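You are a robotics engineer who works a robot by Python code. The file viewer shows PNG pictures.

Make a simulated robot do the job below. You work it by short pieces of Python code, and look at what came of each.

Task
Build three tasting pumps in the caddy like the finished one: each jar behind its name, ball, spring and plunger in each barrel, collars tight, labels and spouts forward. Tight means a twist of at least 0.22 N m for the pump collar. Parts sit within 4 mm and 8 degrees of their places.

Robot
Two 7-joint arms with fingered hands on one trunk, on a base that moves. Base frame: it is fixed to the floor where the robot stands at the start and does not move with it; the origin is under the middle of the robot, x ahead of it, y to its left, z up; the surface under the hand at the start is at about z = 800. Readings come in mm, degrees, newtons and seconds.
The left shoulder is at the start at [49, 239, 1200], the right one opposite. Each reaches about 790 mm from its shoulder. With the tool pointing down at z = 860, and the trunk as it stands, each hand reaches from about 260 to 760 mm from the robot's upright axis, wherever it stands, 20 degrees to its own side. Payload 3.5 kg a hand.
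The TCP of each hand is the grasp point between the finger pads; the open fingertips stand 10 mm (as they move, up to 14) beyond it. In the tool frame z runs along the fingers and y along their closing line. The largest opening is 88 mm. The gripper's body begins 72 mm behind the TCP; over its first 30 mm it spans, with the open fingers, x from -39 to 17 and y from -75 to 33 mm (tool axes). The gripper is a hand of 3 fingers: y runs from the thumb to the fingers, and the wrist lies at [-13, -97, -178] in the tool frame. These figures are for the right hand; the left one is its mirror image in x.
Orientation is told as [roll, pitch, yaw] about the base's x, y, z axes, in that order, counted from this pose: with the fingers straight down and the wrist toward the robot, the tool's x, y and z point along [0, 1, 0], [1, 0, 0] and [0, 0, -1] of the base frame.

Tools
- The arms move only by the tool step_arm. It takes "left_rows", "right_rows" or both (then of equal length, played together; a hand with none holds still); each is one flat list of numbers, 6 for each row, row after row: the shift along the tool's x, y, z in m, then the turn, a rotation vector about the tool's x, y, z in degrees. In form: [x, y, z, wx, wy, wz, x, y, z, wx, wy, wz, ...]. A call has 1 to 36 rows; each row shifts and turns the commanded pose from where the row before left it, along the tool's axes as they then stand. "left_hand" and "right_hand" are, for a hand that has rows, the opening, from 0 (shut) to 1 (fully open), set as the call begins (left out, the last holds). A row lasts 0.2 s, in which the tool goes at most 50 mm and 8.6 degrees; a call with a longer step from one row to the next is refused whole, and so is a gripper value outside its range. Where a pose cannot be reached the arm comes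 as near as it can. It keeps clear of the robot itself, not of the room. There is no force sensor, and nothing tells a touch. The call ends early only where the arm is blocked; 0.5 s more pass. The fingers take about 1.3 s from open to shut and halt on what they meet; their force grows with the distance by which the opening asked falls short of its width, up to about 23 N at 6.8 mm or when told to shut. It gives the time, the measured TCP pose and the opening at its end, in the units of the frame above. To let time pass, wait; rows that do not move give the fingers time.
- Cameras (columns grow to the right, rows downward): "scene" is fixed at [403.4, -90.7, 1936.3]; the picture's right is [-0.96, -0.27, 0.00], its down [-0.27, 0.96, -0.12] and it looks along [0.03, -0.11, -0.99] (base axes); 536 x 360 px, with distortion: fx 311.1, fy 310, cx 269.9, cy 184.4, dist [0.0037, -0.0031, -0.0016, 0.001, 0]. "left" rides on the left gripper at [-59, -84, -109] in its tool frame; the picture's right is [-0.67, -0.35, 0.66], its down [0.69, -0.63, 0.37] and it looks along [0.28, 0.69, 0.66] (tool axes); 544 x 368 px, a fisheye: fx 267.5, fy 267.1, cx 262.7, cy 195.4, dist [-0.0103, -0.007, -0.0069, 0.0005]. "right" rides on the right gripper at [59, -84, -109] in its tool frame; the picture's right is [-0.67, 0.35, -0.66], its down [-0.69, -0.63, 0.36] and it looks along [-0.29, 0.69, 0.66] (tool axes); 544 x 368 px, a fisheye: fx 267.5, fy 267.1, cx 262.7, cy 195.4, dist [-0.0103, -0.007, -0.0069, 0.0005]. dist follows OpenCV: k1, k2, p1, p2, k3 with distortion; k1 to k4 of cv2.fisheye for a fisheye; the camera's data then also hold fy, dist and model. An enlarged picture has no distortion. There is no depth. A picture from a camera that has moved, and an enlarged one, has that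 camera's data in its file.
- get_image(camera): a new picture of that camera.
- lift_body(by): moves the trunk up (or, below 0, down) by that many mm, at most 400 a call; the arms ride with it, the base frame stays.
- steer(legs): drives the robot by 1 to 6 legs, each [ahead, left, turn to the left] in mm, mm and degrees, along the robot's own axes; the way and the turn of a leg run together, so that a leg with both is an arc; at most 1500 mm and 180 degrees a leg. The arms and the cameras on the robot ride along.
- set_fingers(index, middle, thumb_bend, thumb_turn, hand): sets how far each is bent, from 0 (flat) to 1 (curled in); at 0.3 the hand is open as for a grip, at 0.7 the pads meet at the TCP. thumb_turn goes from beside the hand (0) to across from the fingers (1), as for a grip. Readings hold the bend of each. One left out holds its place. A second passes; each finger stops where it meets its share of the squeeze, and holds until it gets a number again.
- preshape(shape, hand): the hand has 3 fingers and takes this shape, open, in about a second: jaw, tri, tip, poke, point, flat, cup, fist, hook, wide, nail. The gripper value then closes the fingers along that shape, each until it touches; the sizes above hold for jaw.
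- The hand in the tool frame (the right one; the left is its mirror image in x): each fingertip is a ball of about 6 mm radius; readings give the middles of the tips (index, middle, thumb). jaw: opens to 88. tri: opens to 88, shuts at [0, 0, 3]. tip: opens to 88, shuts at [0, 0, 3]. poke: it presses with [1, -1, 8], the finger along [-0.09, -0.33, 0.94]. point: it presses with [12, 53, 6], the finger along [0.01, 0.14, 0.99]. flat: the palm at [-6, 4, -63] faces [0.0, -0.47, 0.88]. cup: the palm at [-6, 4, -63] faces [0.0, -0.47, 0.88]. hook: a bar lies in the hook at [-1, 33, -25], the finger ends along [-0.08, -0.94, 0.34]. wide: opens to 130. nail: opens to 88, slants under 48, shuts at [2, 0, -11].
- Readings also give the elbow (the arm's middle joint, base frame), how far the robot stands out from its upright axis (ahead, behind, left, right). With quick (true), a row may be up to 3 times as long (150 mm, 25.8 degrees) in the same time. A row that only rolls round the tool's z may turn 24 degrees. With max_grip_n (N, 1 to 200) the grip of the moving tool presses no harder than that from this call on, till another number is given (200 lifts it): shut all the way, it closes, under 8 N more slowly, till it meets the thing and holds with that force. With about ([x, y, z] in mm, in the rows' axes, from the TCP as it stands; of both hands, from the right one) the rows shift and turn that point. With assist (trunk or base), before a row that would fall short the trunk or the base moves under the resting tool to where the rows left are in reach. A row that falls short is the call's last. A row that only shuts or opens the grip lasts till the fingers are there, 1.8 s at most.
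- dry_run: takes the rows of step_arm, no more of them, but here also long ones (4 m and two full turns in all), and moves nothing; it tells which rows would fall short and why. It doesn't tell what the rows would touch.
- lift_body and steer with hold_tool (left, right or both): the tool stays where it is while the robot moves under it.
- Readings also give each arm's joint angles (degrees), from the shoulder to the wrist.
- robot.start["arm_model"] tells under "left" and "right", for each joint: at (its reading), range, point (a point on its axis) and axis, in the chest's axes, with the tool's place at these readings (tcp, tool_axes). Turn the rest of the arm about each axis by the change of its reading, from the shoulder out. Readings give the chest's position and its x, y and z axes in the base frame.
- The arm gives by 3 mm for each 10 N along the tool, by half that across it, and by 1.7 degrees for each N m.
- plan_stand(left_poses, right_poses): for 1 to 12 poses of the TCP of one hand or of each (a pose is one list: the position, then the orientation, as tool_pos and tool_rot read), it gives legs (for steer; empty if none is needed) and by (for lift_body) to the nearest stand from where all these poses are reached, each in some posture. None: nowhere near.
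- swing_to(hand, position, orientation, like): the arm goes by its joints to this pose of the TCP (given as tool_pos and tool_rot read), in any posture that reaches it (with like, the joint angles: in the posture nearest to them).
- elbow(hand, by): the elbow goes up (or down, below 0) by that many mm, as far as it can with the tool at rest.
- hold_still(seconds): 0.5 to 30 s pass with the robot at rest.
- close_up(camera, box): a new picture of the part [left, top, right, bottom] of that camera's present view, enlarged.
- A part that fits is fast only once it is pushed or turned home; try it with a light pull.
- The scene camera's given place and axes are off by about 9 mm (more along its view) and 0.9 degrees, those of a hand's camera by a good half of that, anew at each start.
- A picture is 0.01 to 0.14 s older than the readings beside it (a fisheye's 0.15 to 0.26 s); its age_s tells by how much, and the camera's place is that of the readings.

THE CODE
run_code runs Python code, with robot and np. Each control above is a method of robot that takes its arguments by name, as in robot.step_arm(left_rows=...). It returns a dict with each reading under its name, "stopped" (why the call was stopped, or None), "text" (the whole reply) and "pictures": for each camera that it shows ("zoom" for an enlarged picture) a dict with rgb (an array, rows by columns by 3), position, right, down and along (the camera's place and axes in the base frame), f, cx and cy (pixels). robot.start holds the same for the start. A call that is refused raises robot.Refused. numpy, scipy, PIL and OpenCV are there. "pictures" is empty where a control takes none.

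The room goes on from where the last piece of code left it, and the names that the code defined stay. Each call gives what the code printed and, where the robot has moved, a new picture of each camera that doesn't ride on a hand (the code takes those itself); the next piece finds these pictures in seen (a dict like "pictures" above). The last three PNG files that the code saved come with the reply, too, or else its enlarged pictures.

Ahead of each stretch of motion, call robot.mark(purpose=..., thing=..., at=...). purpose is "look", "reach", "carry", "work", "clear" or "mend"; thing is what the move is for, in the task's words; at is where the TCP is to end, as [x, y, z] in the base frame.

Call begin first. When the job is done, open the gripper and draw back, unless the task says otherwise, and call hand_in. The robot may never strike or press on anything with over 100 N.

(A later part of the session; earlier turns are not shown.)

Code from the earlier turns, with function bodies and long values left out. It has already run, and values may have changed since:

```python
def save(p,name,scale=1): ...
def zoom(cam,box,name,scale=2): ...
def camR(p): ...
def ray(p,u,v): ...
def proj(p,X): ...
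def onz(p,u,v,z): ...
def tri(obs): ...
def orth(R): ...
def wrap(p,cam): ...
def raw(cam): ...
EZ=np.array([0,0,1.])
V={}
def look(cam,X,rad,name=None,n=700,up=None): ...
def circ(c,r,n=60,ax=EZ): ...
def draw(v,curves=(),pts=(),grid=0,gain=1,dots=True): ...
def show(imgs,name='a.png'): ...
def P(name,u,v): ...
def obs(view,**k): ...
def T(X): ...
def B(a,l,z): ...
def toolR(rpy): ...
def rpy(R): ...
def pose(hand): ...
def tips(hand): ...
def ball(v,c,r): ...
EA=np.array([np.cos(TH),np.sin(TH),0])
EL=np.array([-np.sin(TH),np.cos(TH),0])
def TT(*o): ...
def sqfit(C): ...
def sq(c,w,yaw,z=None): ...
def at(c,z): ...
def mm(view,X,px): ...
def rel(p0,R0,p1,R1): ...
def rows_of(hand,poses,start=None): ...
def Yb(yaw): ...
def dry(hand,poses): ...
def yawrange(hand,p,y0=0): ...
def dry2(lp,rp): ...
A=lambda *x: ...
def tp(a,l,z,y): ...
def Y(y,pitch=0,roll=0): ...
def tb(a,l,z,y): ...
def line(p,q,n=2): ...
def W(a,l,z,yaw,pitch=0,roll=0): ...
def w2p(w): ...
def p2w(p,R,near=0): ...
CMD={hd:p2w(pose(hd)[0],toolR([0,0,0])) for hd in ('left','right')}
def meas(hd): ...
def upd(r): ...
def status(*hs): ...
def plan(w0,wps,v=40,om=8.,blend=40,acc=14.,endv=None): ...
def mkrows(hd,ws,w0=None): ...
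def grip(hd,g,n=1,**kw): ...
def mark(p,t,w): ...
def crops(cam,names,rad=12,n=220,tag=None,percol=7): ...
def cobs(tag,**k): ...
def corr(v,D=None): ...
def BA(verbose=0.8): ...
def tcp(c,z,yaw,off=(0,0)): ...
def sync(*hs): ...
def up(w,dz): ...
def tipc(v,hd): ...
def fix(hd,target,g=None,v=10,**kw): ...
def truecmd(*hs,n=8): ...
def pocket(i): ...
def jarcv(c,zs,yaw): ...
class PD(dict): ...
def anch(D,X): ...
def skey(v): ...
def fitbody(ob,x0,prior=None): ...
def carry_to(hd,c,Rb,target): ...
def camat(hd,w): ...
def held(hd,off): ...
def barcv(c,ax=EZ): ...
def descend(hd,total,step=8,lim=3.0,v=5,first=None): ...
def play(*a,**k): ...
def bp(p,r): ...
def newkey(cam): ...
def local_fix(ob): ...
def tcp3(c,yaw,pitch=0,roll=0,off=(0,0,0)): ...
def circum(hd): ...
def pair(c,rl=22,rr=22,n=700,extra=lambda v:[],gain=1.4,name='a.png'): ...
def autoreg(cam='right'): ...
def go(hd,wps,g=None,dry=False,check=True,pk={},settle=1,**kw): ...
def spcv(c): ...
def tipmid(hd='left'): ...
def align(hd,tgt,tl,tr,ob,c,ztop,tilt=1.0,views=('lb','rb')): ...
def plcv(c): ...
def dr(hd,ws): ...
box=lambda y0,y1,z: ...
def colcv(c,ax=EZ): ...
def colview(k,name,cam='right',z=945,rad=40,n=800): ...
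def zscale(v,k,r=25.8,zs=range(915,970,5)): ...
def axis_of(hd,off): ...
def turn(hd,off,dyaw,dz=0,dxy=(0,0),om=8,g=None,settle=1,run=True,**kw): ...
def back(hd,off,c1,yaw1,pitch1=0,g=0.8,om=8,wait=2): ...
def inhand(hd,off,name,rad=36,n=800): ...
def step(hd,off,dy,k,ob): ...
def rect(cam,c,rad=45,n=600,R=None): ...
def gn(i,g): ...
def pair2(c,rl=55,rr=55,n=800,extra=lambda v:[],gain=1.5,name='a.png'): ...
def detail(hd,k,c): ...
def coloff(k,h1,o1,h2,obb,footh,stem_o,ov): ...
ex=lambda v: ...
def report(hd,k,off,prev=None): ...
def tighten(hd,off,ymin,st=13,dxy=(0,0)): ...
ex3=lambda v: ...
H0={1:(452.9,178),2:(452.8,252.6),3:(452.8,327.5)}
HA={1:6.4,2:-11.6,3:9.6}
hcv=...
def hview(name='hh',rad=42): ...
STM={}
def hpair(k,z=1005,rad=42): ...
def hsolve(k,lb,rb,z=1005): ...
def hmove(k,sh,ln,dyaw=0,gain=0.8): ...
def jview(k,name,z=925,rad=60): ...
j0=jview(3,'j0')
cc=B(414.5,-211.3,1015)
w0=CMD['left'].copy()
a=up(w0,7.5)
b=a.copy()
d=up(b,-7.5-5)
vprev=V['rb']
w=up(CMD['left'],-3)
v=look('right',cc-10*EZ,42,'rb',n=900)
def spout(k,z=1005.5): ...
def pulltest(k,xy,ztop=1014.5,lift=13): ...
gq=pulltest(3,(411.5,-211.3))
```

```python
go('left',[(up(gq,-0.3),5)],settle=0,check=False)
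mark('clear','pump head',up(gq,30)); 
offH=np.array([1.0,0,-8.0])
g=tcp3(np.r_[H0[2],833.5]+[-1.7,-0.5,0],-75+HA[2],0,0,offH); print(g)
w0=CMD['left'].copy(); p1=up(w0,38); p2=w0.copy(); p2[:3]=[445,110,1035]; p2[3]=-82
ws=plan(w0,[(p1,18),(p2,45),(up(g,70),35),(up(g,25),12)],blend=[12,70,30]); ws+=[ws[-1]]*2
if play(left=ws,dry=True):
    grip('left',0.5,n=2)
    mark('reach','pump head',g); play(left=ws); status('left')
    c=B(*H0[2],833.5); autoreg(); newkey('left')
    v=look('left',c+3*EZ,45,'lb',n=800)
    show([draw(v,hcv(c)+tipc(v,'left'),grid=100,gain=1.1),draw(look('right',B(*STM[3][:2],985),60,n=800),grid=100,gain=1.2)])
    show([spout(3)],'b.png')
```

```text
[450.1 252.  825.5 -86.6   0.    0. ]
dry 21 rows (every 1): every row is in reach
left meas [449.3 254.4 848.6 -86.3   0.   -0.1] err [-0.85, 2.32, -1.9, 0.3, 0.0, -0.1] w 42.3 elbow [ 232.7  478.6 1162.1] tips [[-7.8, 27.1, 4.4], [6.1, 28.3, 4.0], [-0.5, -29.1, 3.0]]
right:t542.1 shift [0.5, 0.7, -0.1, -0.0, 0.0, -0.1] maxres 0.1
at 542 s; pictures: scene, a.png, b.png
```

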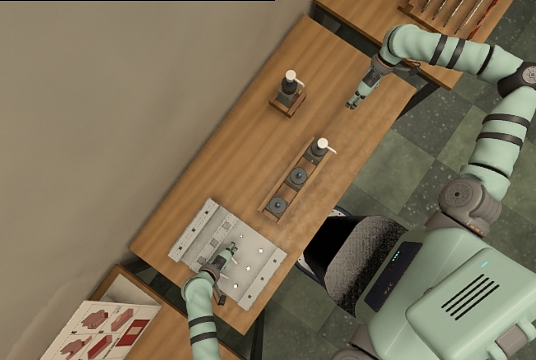

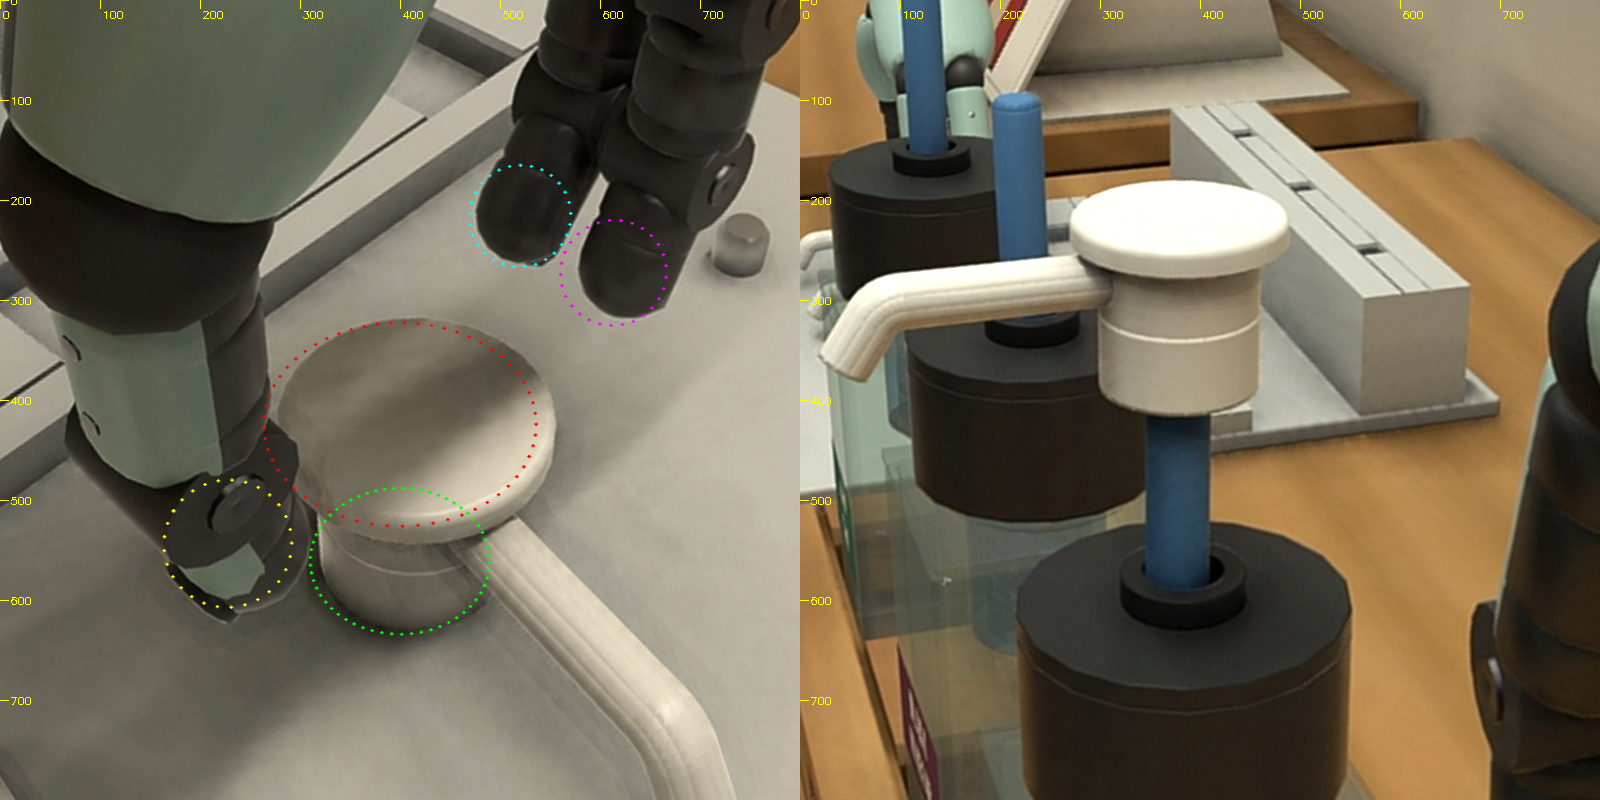

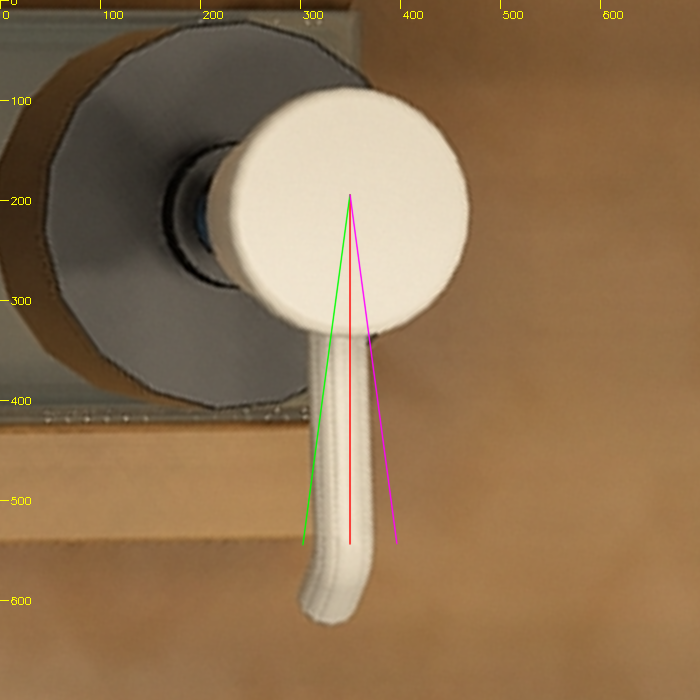

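```python
w=g.copy(); w[:3]+=[1.7,-2.2,1.5]
go('left',[(up(w,14),7),(w,7)],settle=0,check=False,pk=dict(blend=3))
grip('left',0.05,n=4); status('left'); newkey('left')
v=hview(); show([draw(v,hcv(c)+tipc(v,'left'),grid=100,gain=1.1),draw(look('scene',c-15*EA,55,'sc',n=800),hcv(c),grid=100)])
```

```text
left meas [450.5 250.7 824.6 -86.3   0.   -0.1] err [-1.29, 0.83, -2.4, 0.3, 0.0, -0.1] w 17.2 elbow [ 235.9  469.4 1145.1] tips [[-8.6, 12.9, 3.1], [7.0, 15.1, 2.6], [-0.3, -13.7, 2.2]]
at 545 s; pictures: scene, a.png
```

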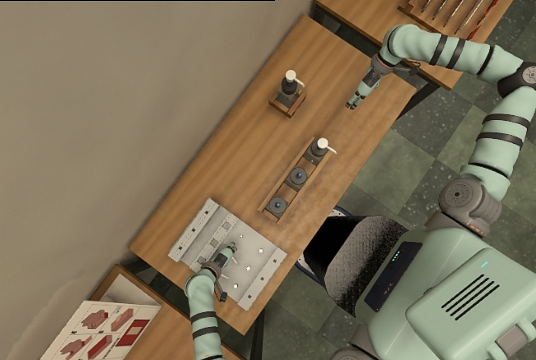

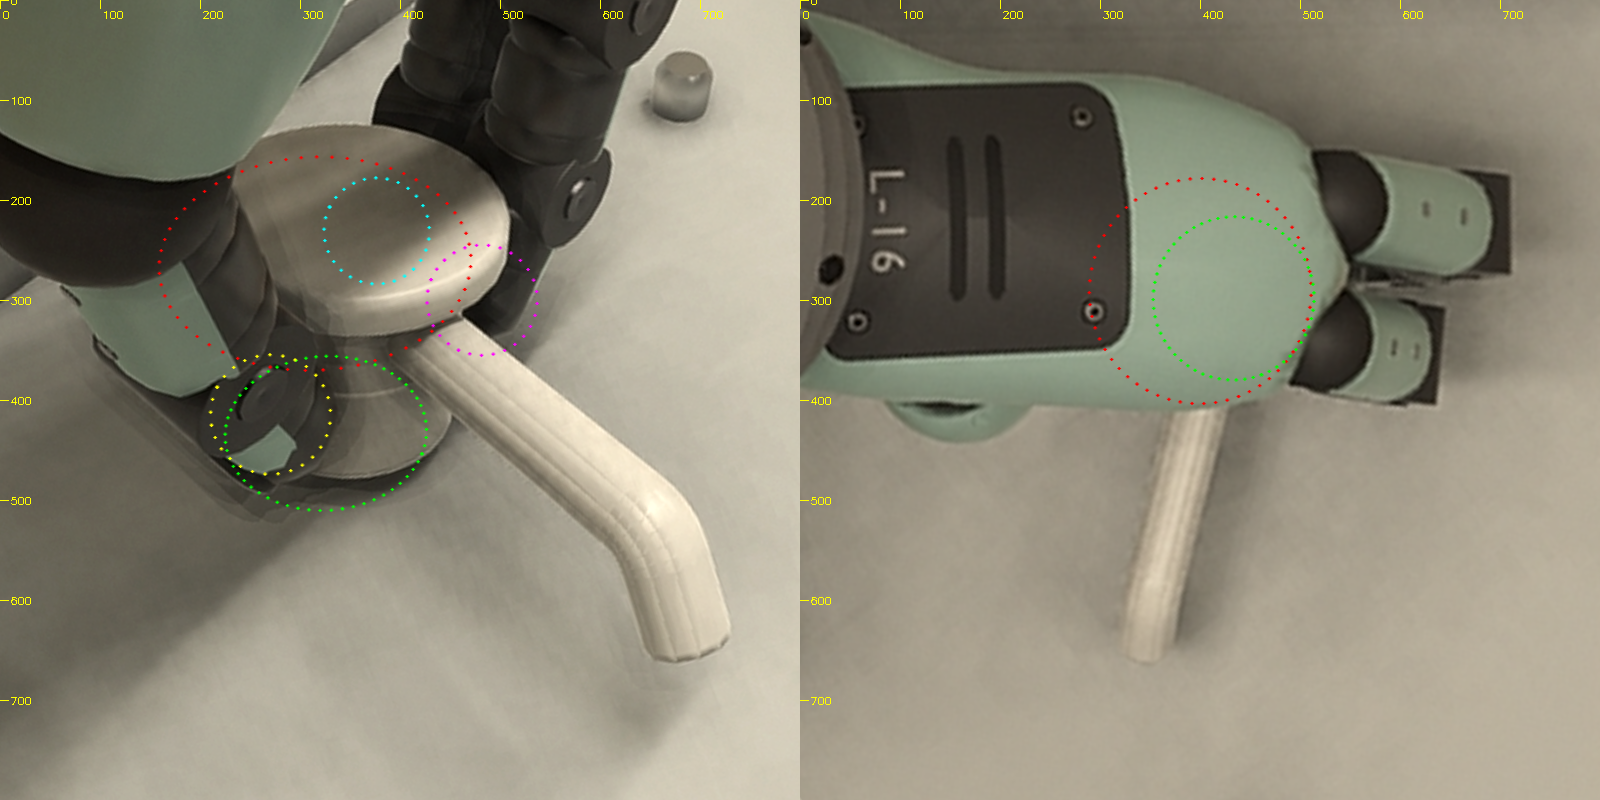

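```python
offH=np.array([1.0,1.8,-10.5])
hv=tcp3(np.r_[STM[2][:2],1000+27+6]+[-2.3,-1.2,1.5],-74.5,0,0,offH); print(hv)
w0=CMD['left'].copy(); m0=up(w0,25); m1=up(w0,205); m1[1]-=50; m2=up(hv,20); 
mark('carry','pump head',up(hv,-18))
r=go('left',[(m0,10),(m1,40),(m2,42),(hv,8)],settle=2,pk=dict(blend=[10,70,14]))
if r is not None:
    status('left'); c=hpair(2); show([spout(2,1024)],'b.png')
```

```text
[ 409.4  -93.  1024.   -74.5    0.     0. ]
dry 19 rows (every 1): every row is in reach
left meas [ 411.1  -91.1 1022.6  -74.7    0.    -0.2] err [1.77, 1.92, -1.4, -0.2, 0.0, -0.2] w 16.4 elbow [ 345.9  277.3 1290.9] tips [[-6.1, 12.0, 3.0], [7.0, 15.1, 2.6], [0.9, -14.1, 1.9]]
right:t549.0 shift [0.4, 0.8, -0.5, 0.0, 0.1, -0.1] maxres 0.2
at 549 s; pictures: scene, a.png, b.png
```

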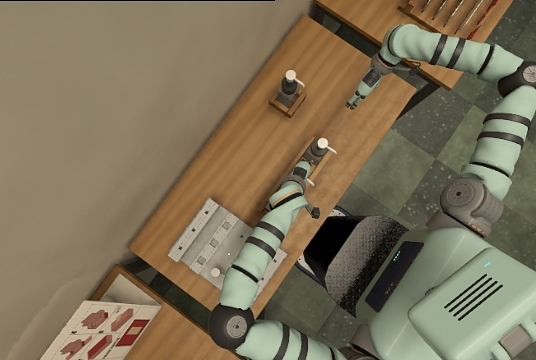

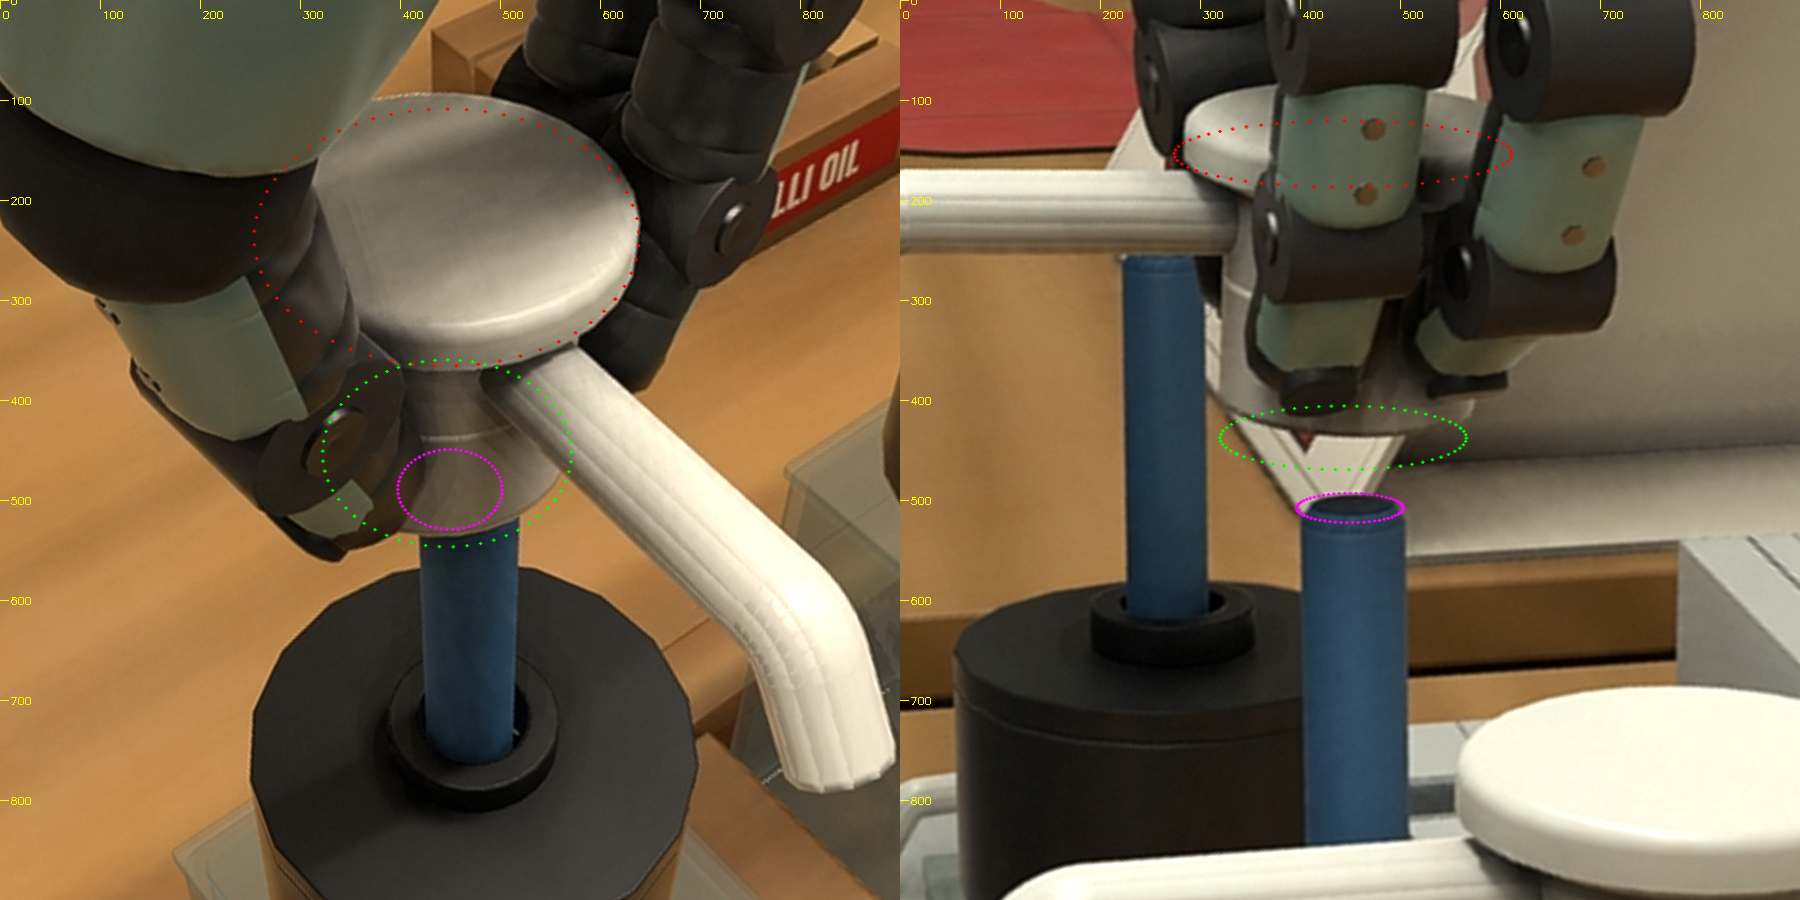

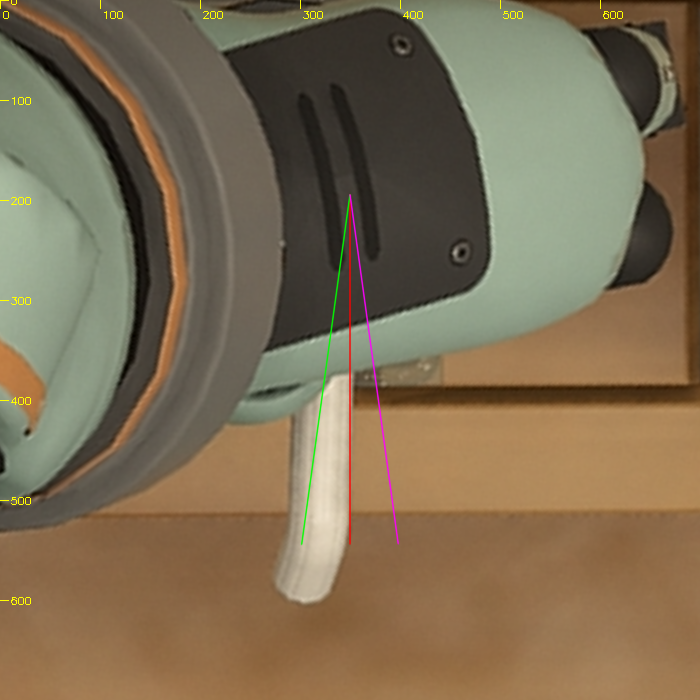

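```python
sh,ln=hsolve(2,(446,445,470),(457,448,453)); print(sh,ln)
w=hmove(2,sh+[0,-0.3],ln,dyaw=1.5); print(w-CMD['left'])
go('left',[(up(w,-3),3),(up(w,-9),3),(up(w,-15.5),3)],settle=2,check=False,pk=dict(blend=1.5,om=3,v=10))
status('left'); c=hpair(2,1000); show([spout(2,1010)],'b.png')
```

```text
[-0.1 -2.9] [ 1.6 -1.6]
[-0.5 -2.9 -0.1  1.5 -1.6  0.9]
left meas [ 411.   -95.6 1007.1  -72.9   -1.7    0.4] err [2.11, 0.37, -1.33, 0.1, -0.09, -0.46] w 16.7 elbow [ 347.3  271.1 1284.4] tips [[-8.3, 12.2, 3.0], [8.8, 13.0, 2.5], [-0.7, -14.0, 1.5]]
right:t551.2 shift [0.3, 0.4, -0.3, -0.0, 0.1, -0.1] maxres 0.2
at 551 s; pictures: scene, a.png, b.png
```

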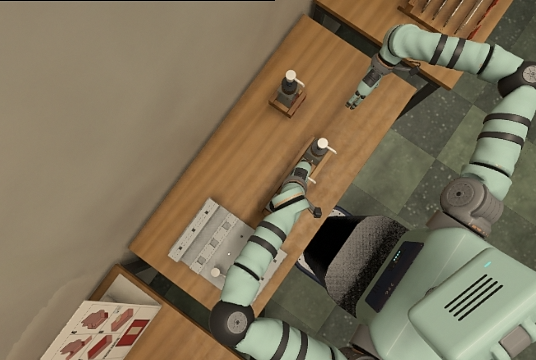

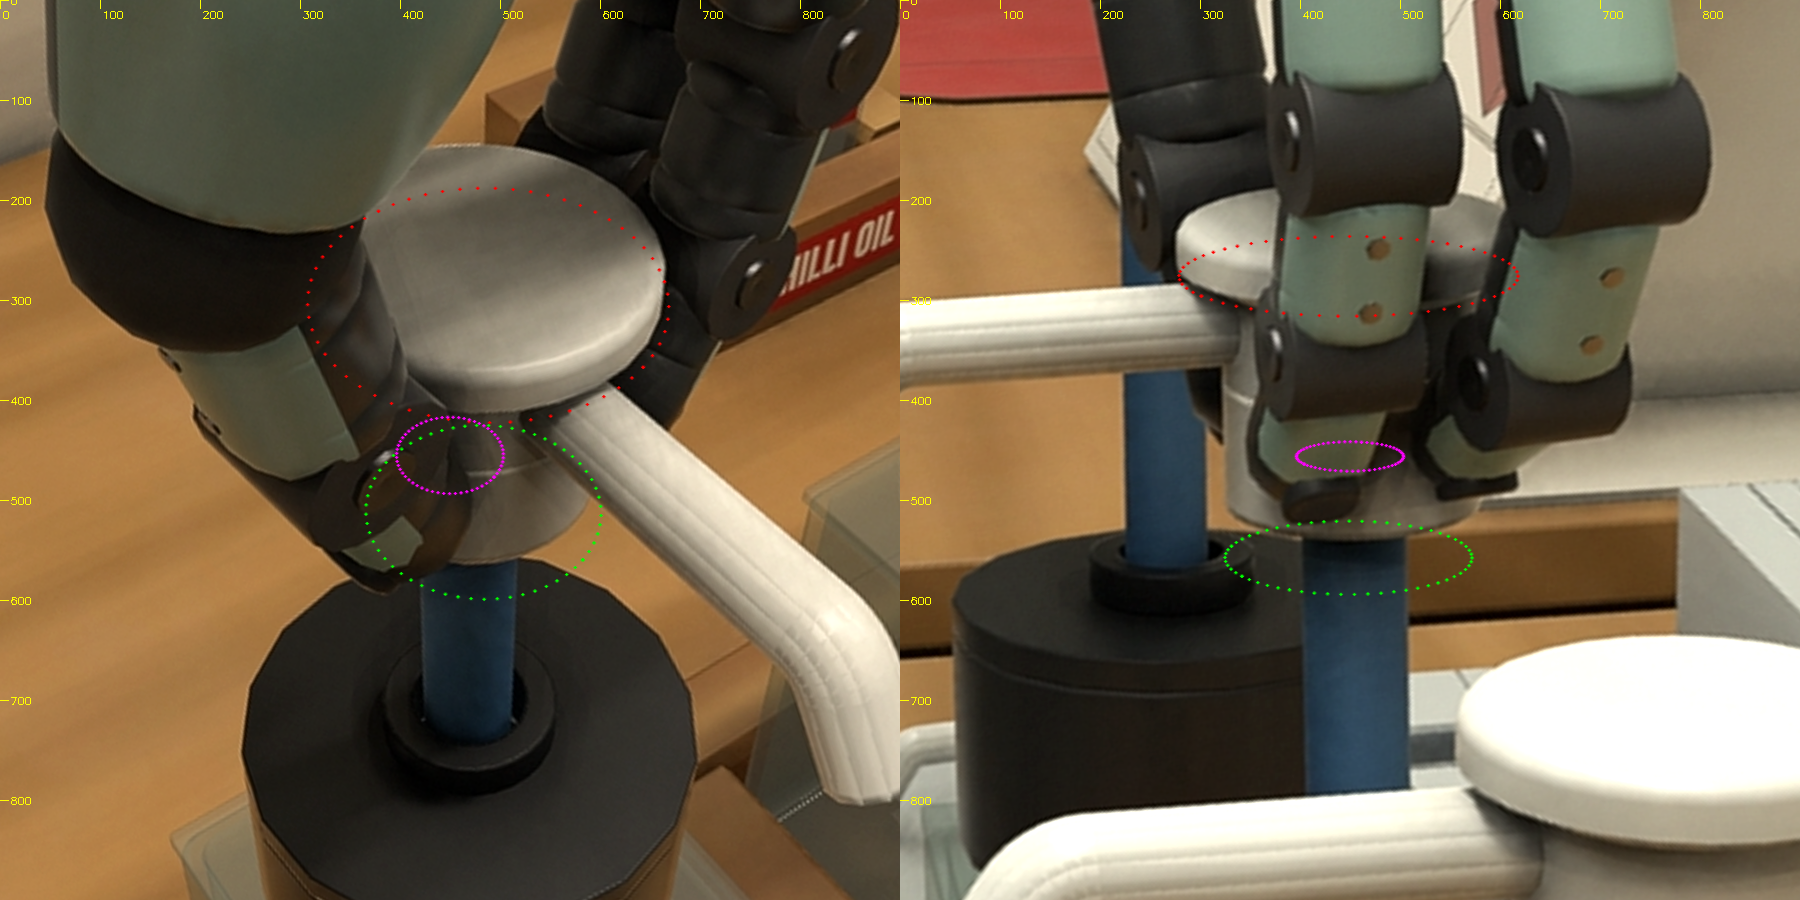

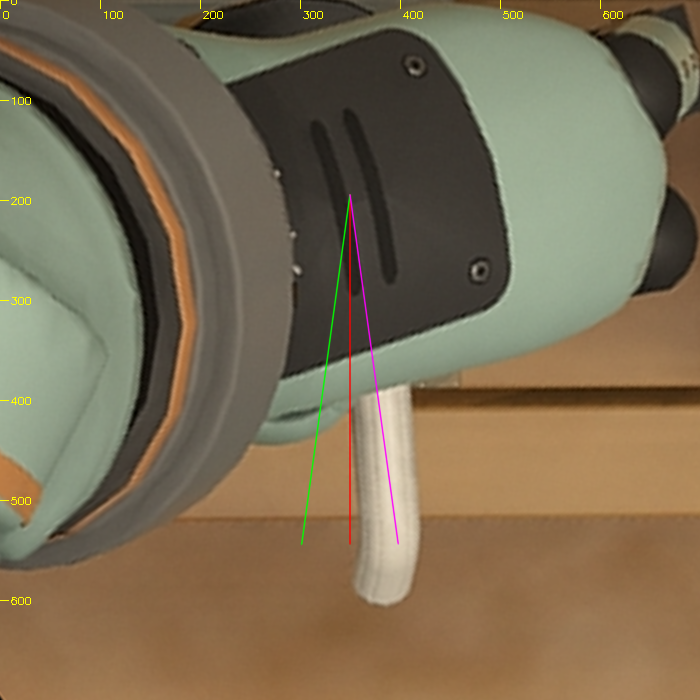

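```python
mark('work','pump head',up(CMD['left'],-14))
w=hmove(2,np.array([0.2,0.8]),np.zeros(2),dyaw=-2.0)
go('left',[(up(w,-10),3)],settle=2,check=False,pk=dict(om=3,v=10))
status('left'); c=hpair(2,1000); show([spout(2,1007)],'b.png')
```

```text
left meas [ 408.6  -94.  1000.7  -74.9   -1.8    1.1] err [-0.54, 1.07, 2.27, 0.1, -0.19, 0.24] w 15.8 elbow [ 349.2  277.3 1277.8] tips [[-8.3, 12.2, 3.0], [7.0, 13.8, 2.7], [-0.3, -12.7, 2.1]]
right:t552.8 shift [-0.1, 0.7, -0.5, 0.0, 0.1, -0.1] maxres 0.3
at 553 s; pictures: scene, a.png, b.png
```

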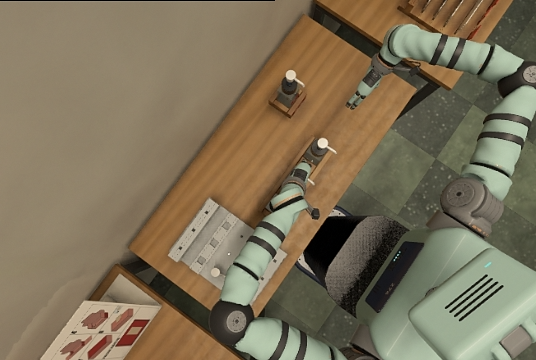

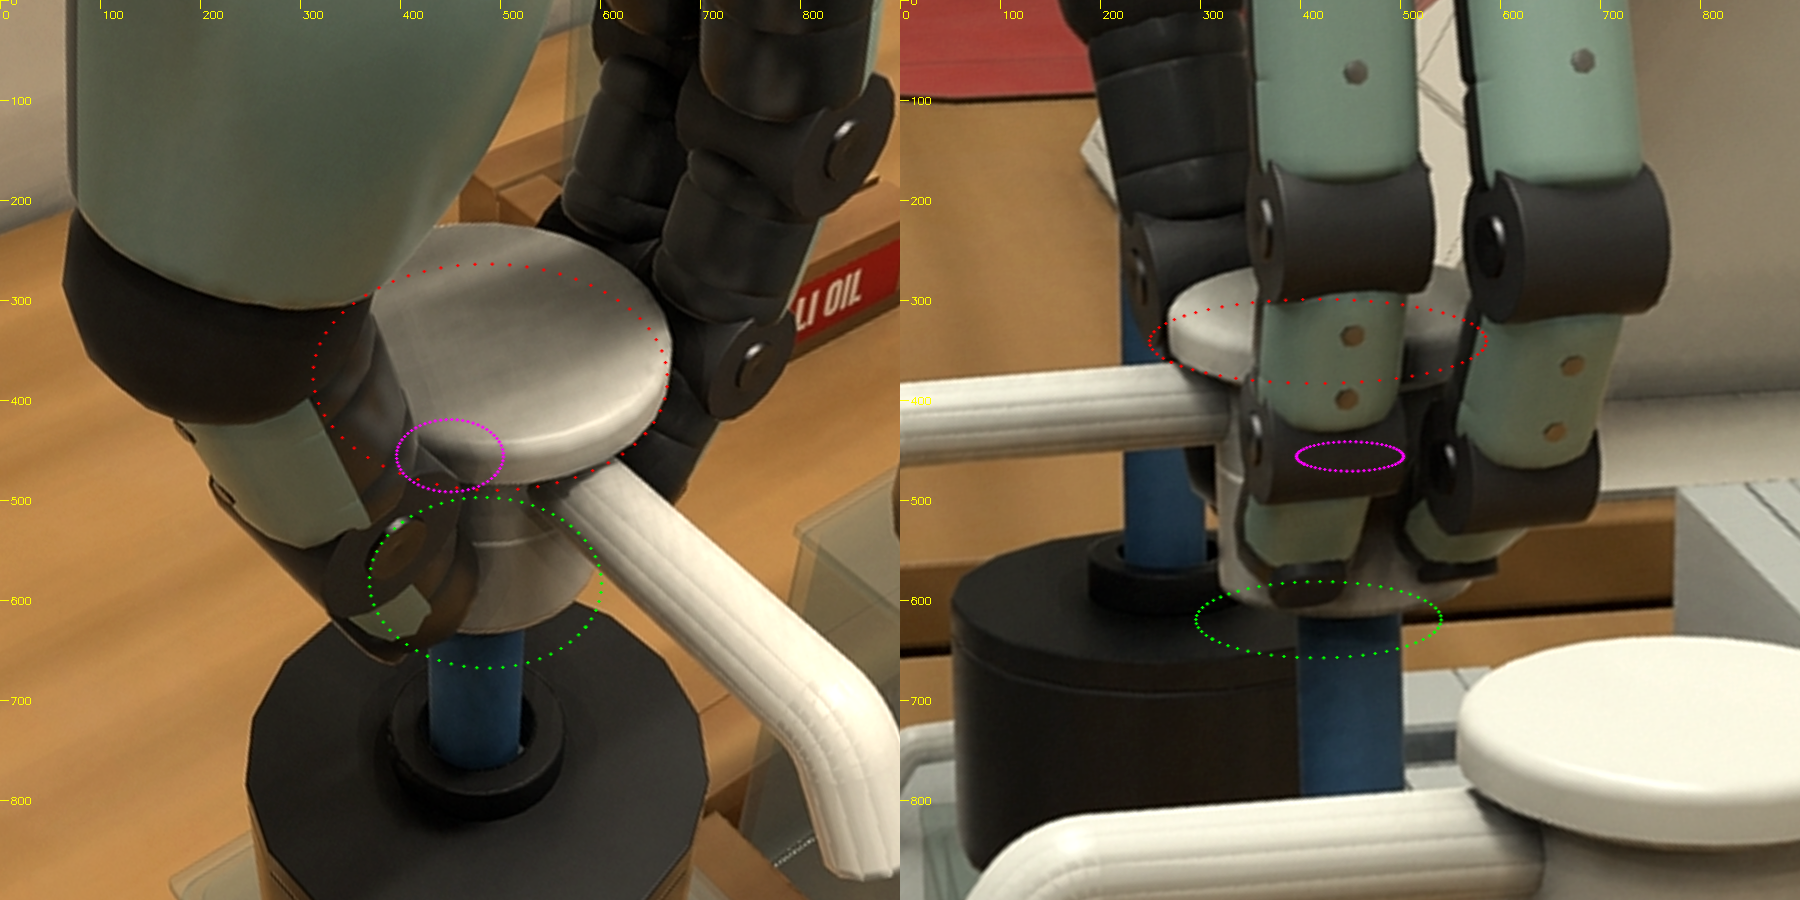

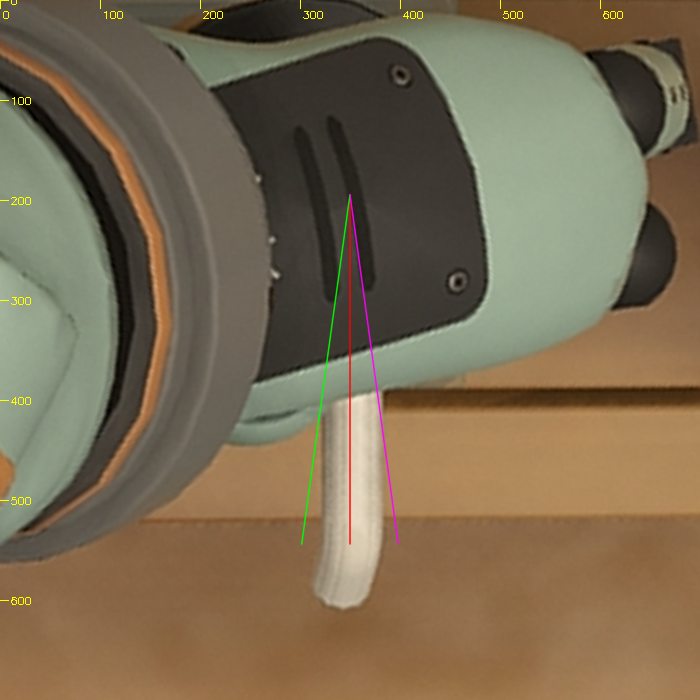

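```python
vprev=V['rb']; w0=CMD['left'].copy()
go('left',[(up(w0,-3.5),3)],settle=1,check=False); status('left')
autoreg(); v=look('right',B(*STM[2][:2],1000),42,'rb',n=900); show([draw(vprev,grid=100),draw(v,grid=100)],'b.png')
v0=look('right',B(*STM[2][:2],975),70,'p0',n=800)
rest=up(w0,3.3)
go('left',[(up(rest,13),4)],settle=2,check=False); status('left')
v1=look('right',B(*STM[2][:2],975),70,'p1',n=800)
show([draw(v0,grid=100,gain=1.3),draw(v1,grid=100,gain=1.3)])
```

```text
left meas [408.8 -94.3 998.7 -75.   -1.9   1.2] err [-0.31, 0.73, 3.77, -0.0, -0.29, 0.34] w 16.1 elbow [ 351.3  276.9 1274.9] tips [[-7.7, 10.8, 1.6], [8.9, 14.2, 1.6], [-0.3, -12.7, 2.1]]
right:t553.5 shift [-0.5, 0.8, -0.4, 0.1, 0.0, -0.2] maxres 0.2
left meas [ 408.9  -96.9 1014.1  -74.9   -1.8    1. ] err [-0.19, -1.89, -0.63, 0.1, -0.19, 0.14] w 16.1 elbow [ 346.6  274.  1283.7] tips [[-7.6, 11.9, 2.4], [7.8, 14.9, 3.0], [1.4, -13.3, 1.9]]
at 555 s; pictures: scene, b.png, a.png
```

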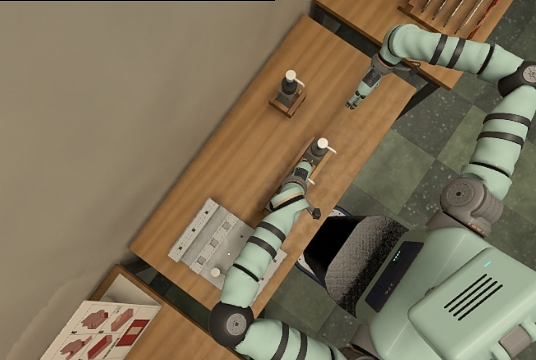

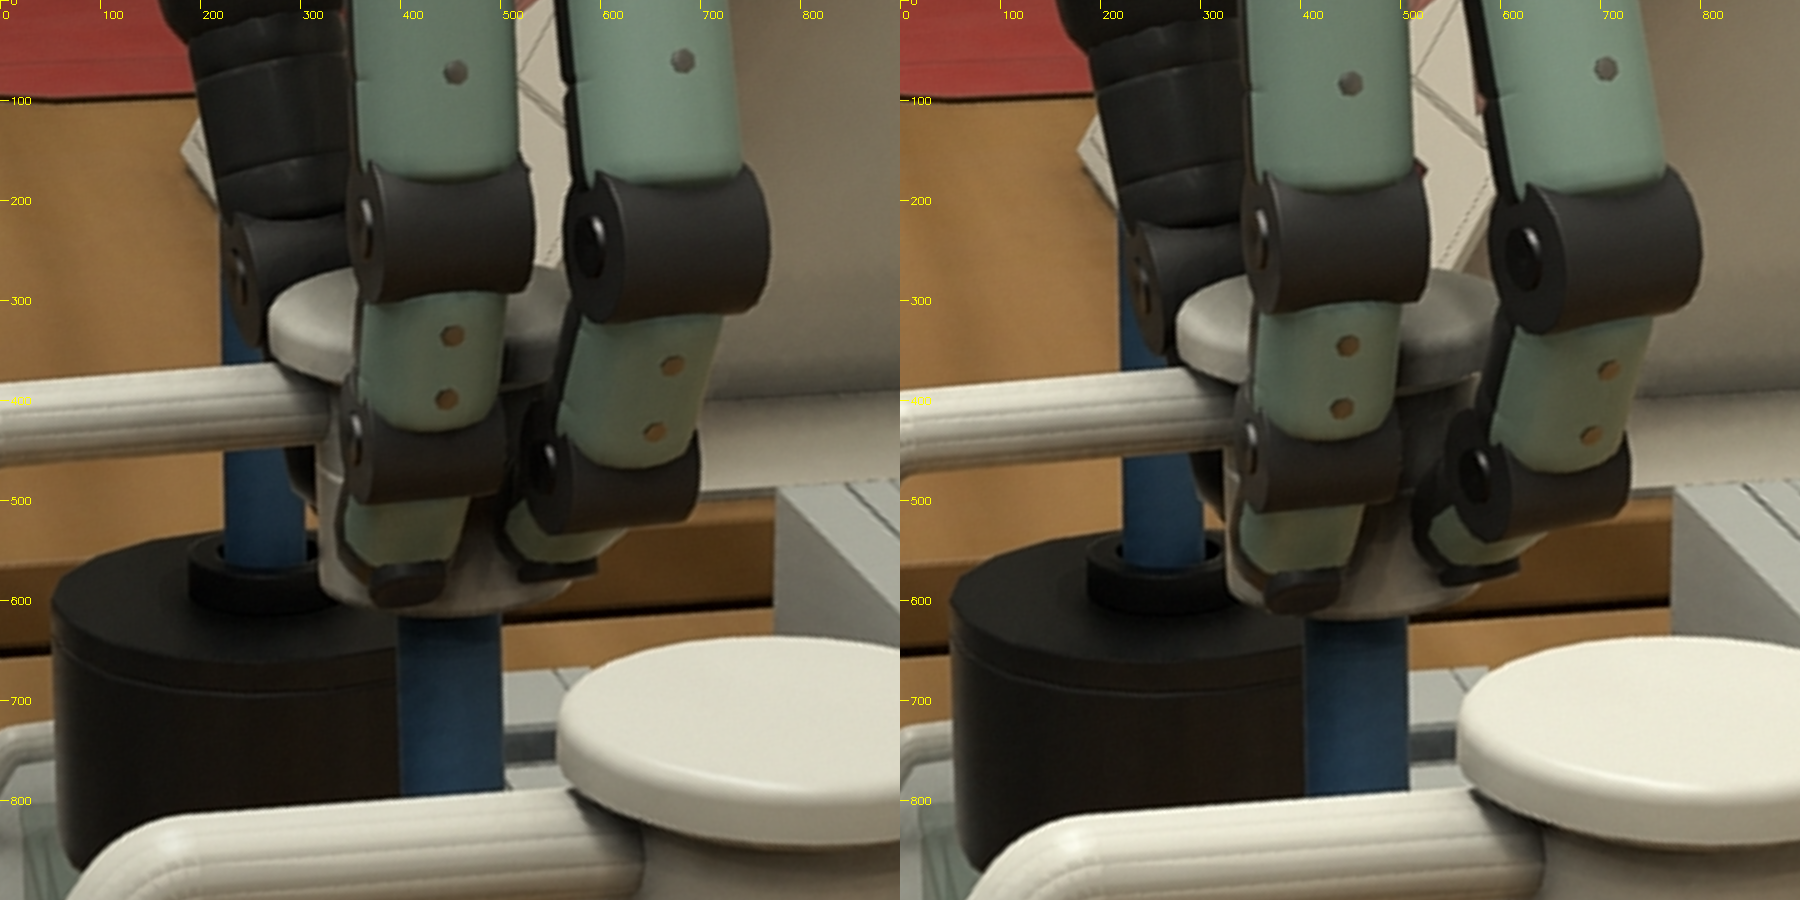

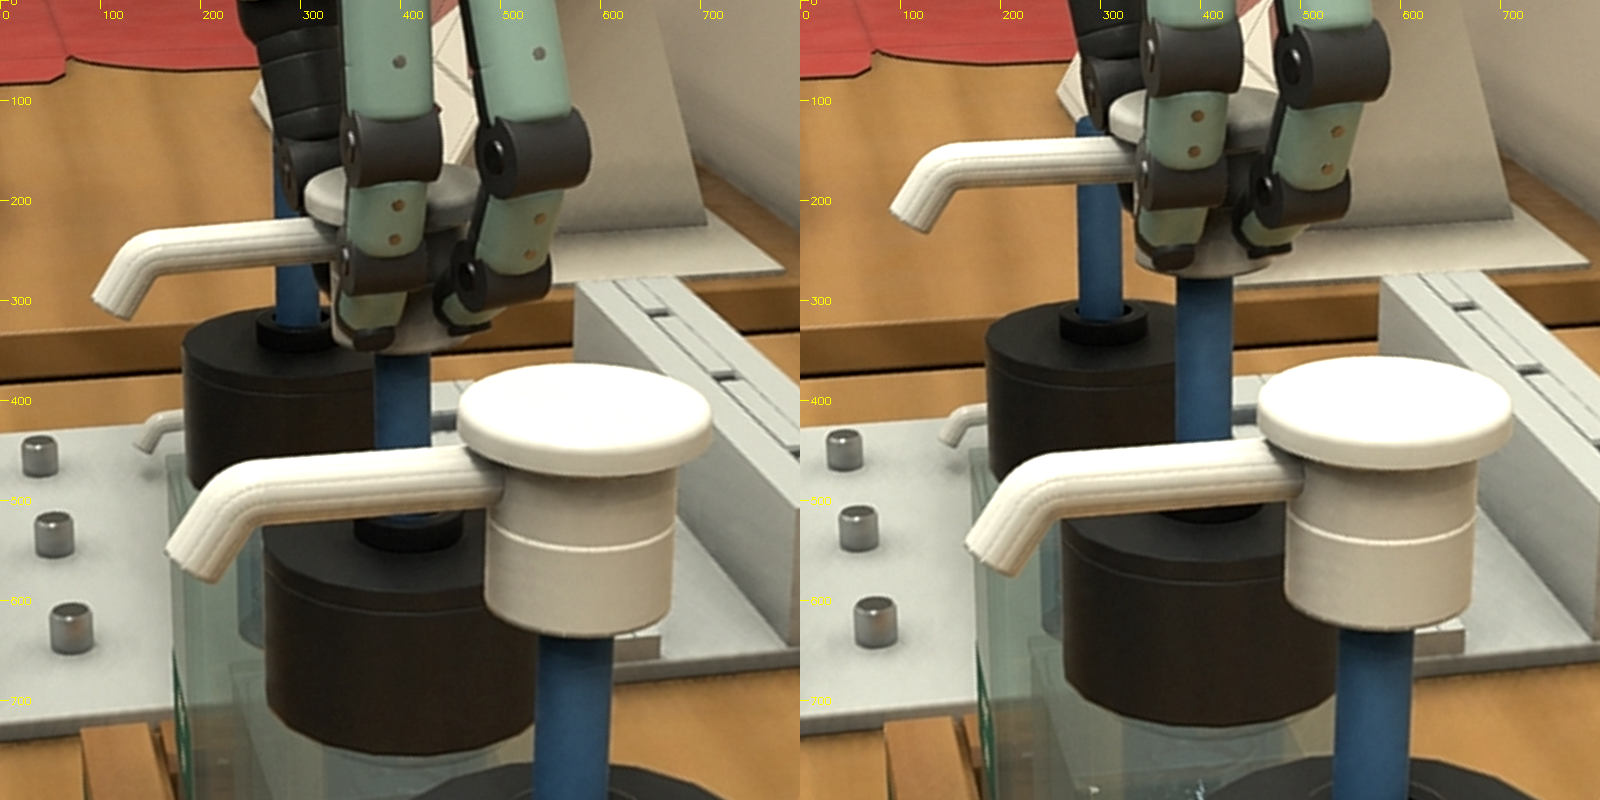

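```python
go('left',[(up(rest,-0.8),5)],settle=0,check=False)
mark('clear','pump head',up(rest,35)); 
offH=np.array([1.0,0,-8.0])
g=tcp3(np.r_[H0[3],833.5]+[-1.0,-1.8,0],-75+HA[3],0,0,offH); print(g)
w0=CMD['left'].copy(); p1=up(w0,42); p2=w0.copy(); p2[:3]=[445,170,1030]; p2[3:]=[-69,0,0]
ws=plan(w0,[(p1,18),(p2,45),(up(g,70),35),(up(g,25),12)],blend=[12,70,30]); ws+=[ws[-1]]*2
if play(left=ws,dry=True):
    grip('left',0.5,n=3)
    mark('reach','pump head',g); play(left=ws); status('left')
    c=B(*H0[3],833.5); autoreg(); newkey('left')
    v=look('left',c+3*EZ,45,'lb',n=800)
    show([draw(v,hcv(c)+tipc(v,'left'),grid=100,gain=1.1),draw(look('right',B(*STM[2][:2],985),70,n=800),grid=100,gain=1.2)])
    show([spout(2)],'b.png')
```

```text
[450.9 325.3 825.5 -65.4   0.    0. ]
dry 21 rows (every 1): every row is in reach
left meas [451.1 328.1 848.8 -65.5  -0.1   0.1] err [0.21, 2.79, -1.7, -0.1, -0.1, 0.1] w 42.8 elbow [ 196.8  505.1 1188.6] tips [[-8.8, 28.9, 3.0], [7.3, 27.8, 3.1], [0.6, -28.1, 1.6]]
right:t563.7 shift [0.1, -0.7, -0.3, 0.0, 0.0, -0.1] maxres 0.2
at 564 s; pictures: scene, a.png, b.png
```

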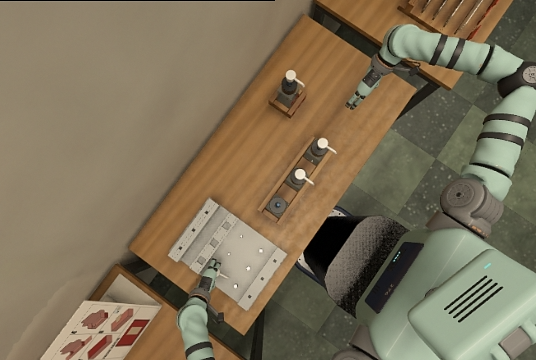

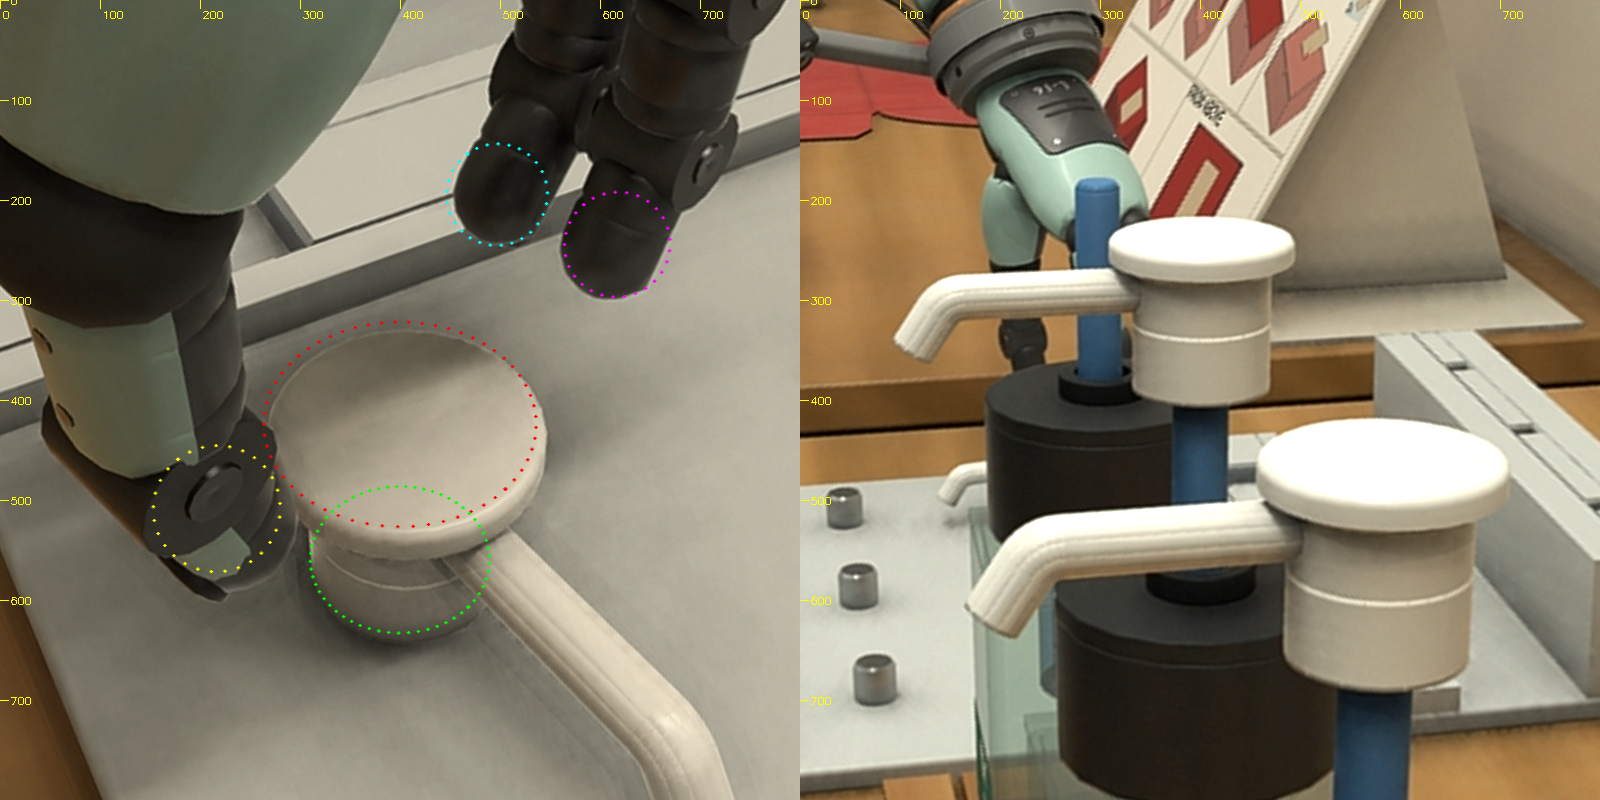

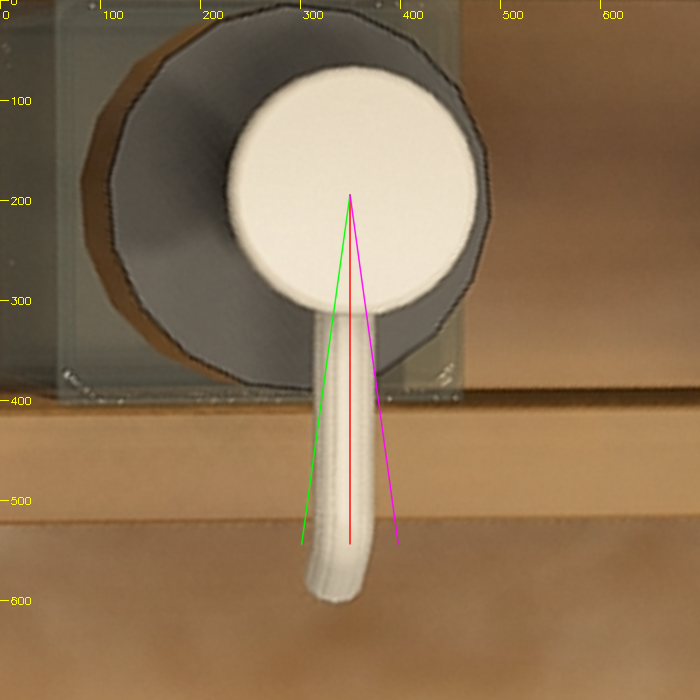

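```python
w=g.copy(); w[:3]+=[-1.4,0.5,1.3]
go('left',[(up(w,14),7),(w,7)],settle=0,check=False,pk=dict(blend=3))
grip('left',0.05,n=4); status('left'); newkey('left')
v=hview(); show([draw(v,hcv(c)+tipc(v,'left'),grid=100,gain=1.1),draw(look('scene',c-15*EA,55,'sc',n=800),hcv(c),grid=100)])
```

```text
left meas [449.7 327.1 824.2 -65.5  -0.1   0.1] err [0.24, 1.36, -2.6, -0.1, -0.1, 0.1] w 18.3 elbow [ 197.5  500.7 1167.9] tips [[-7.5, 11.1, 2.2], [6.5, 16.6, 3.0], [-1.0, -13.8, 1.5]]
at 566 s; pictures: scene, a.png
```

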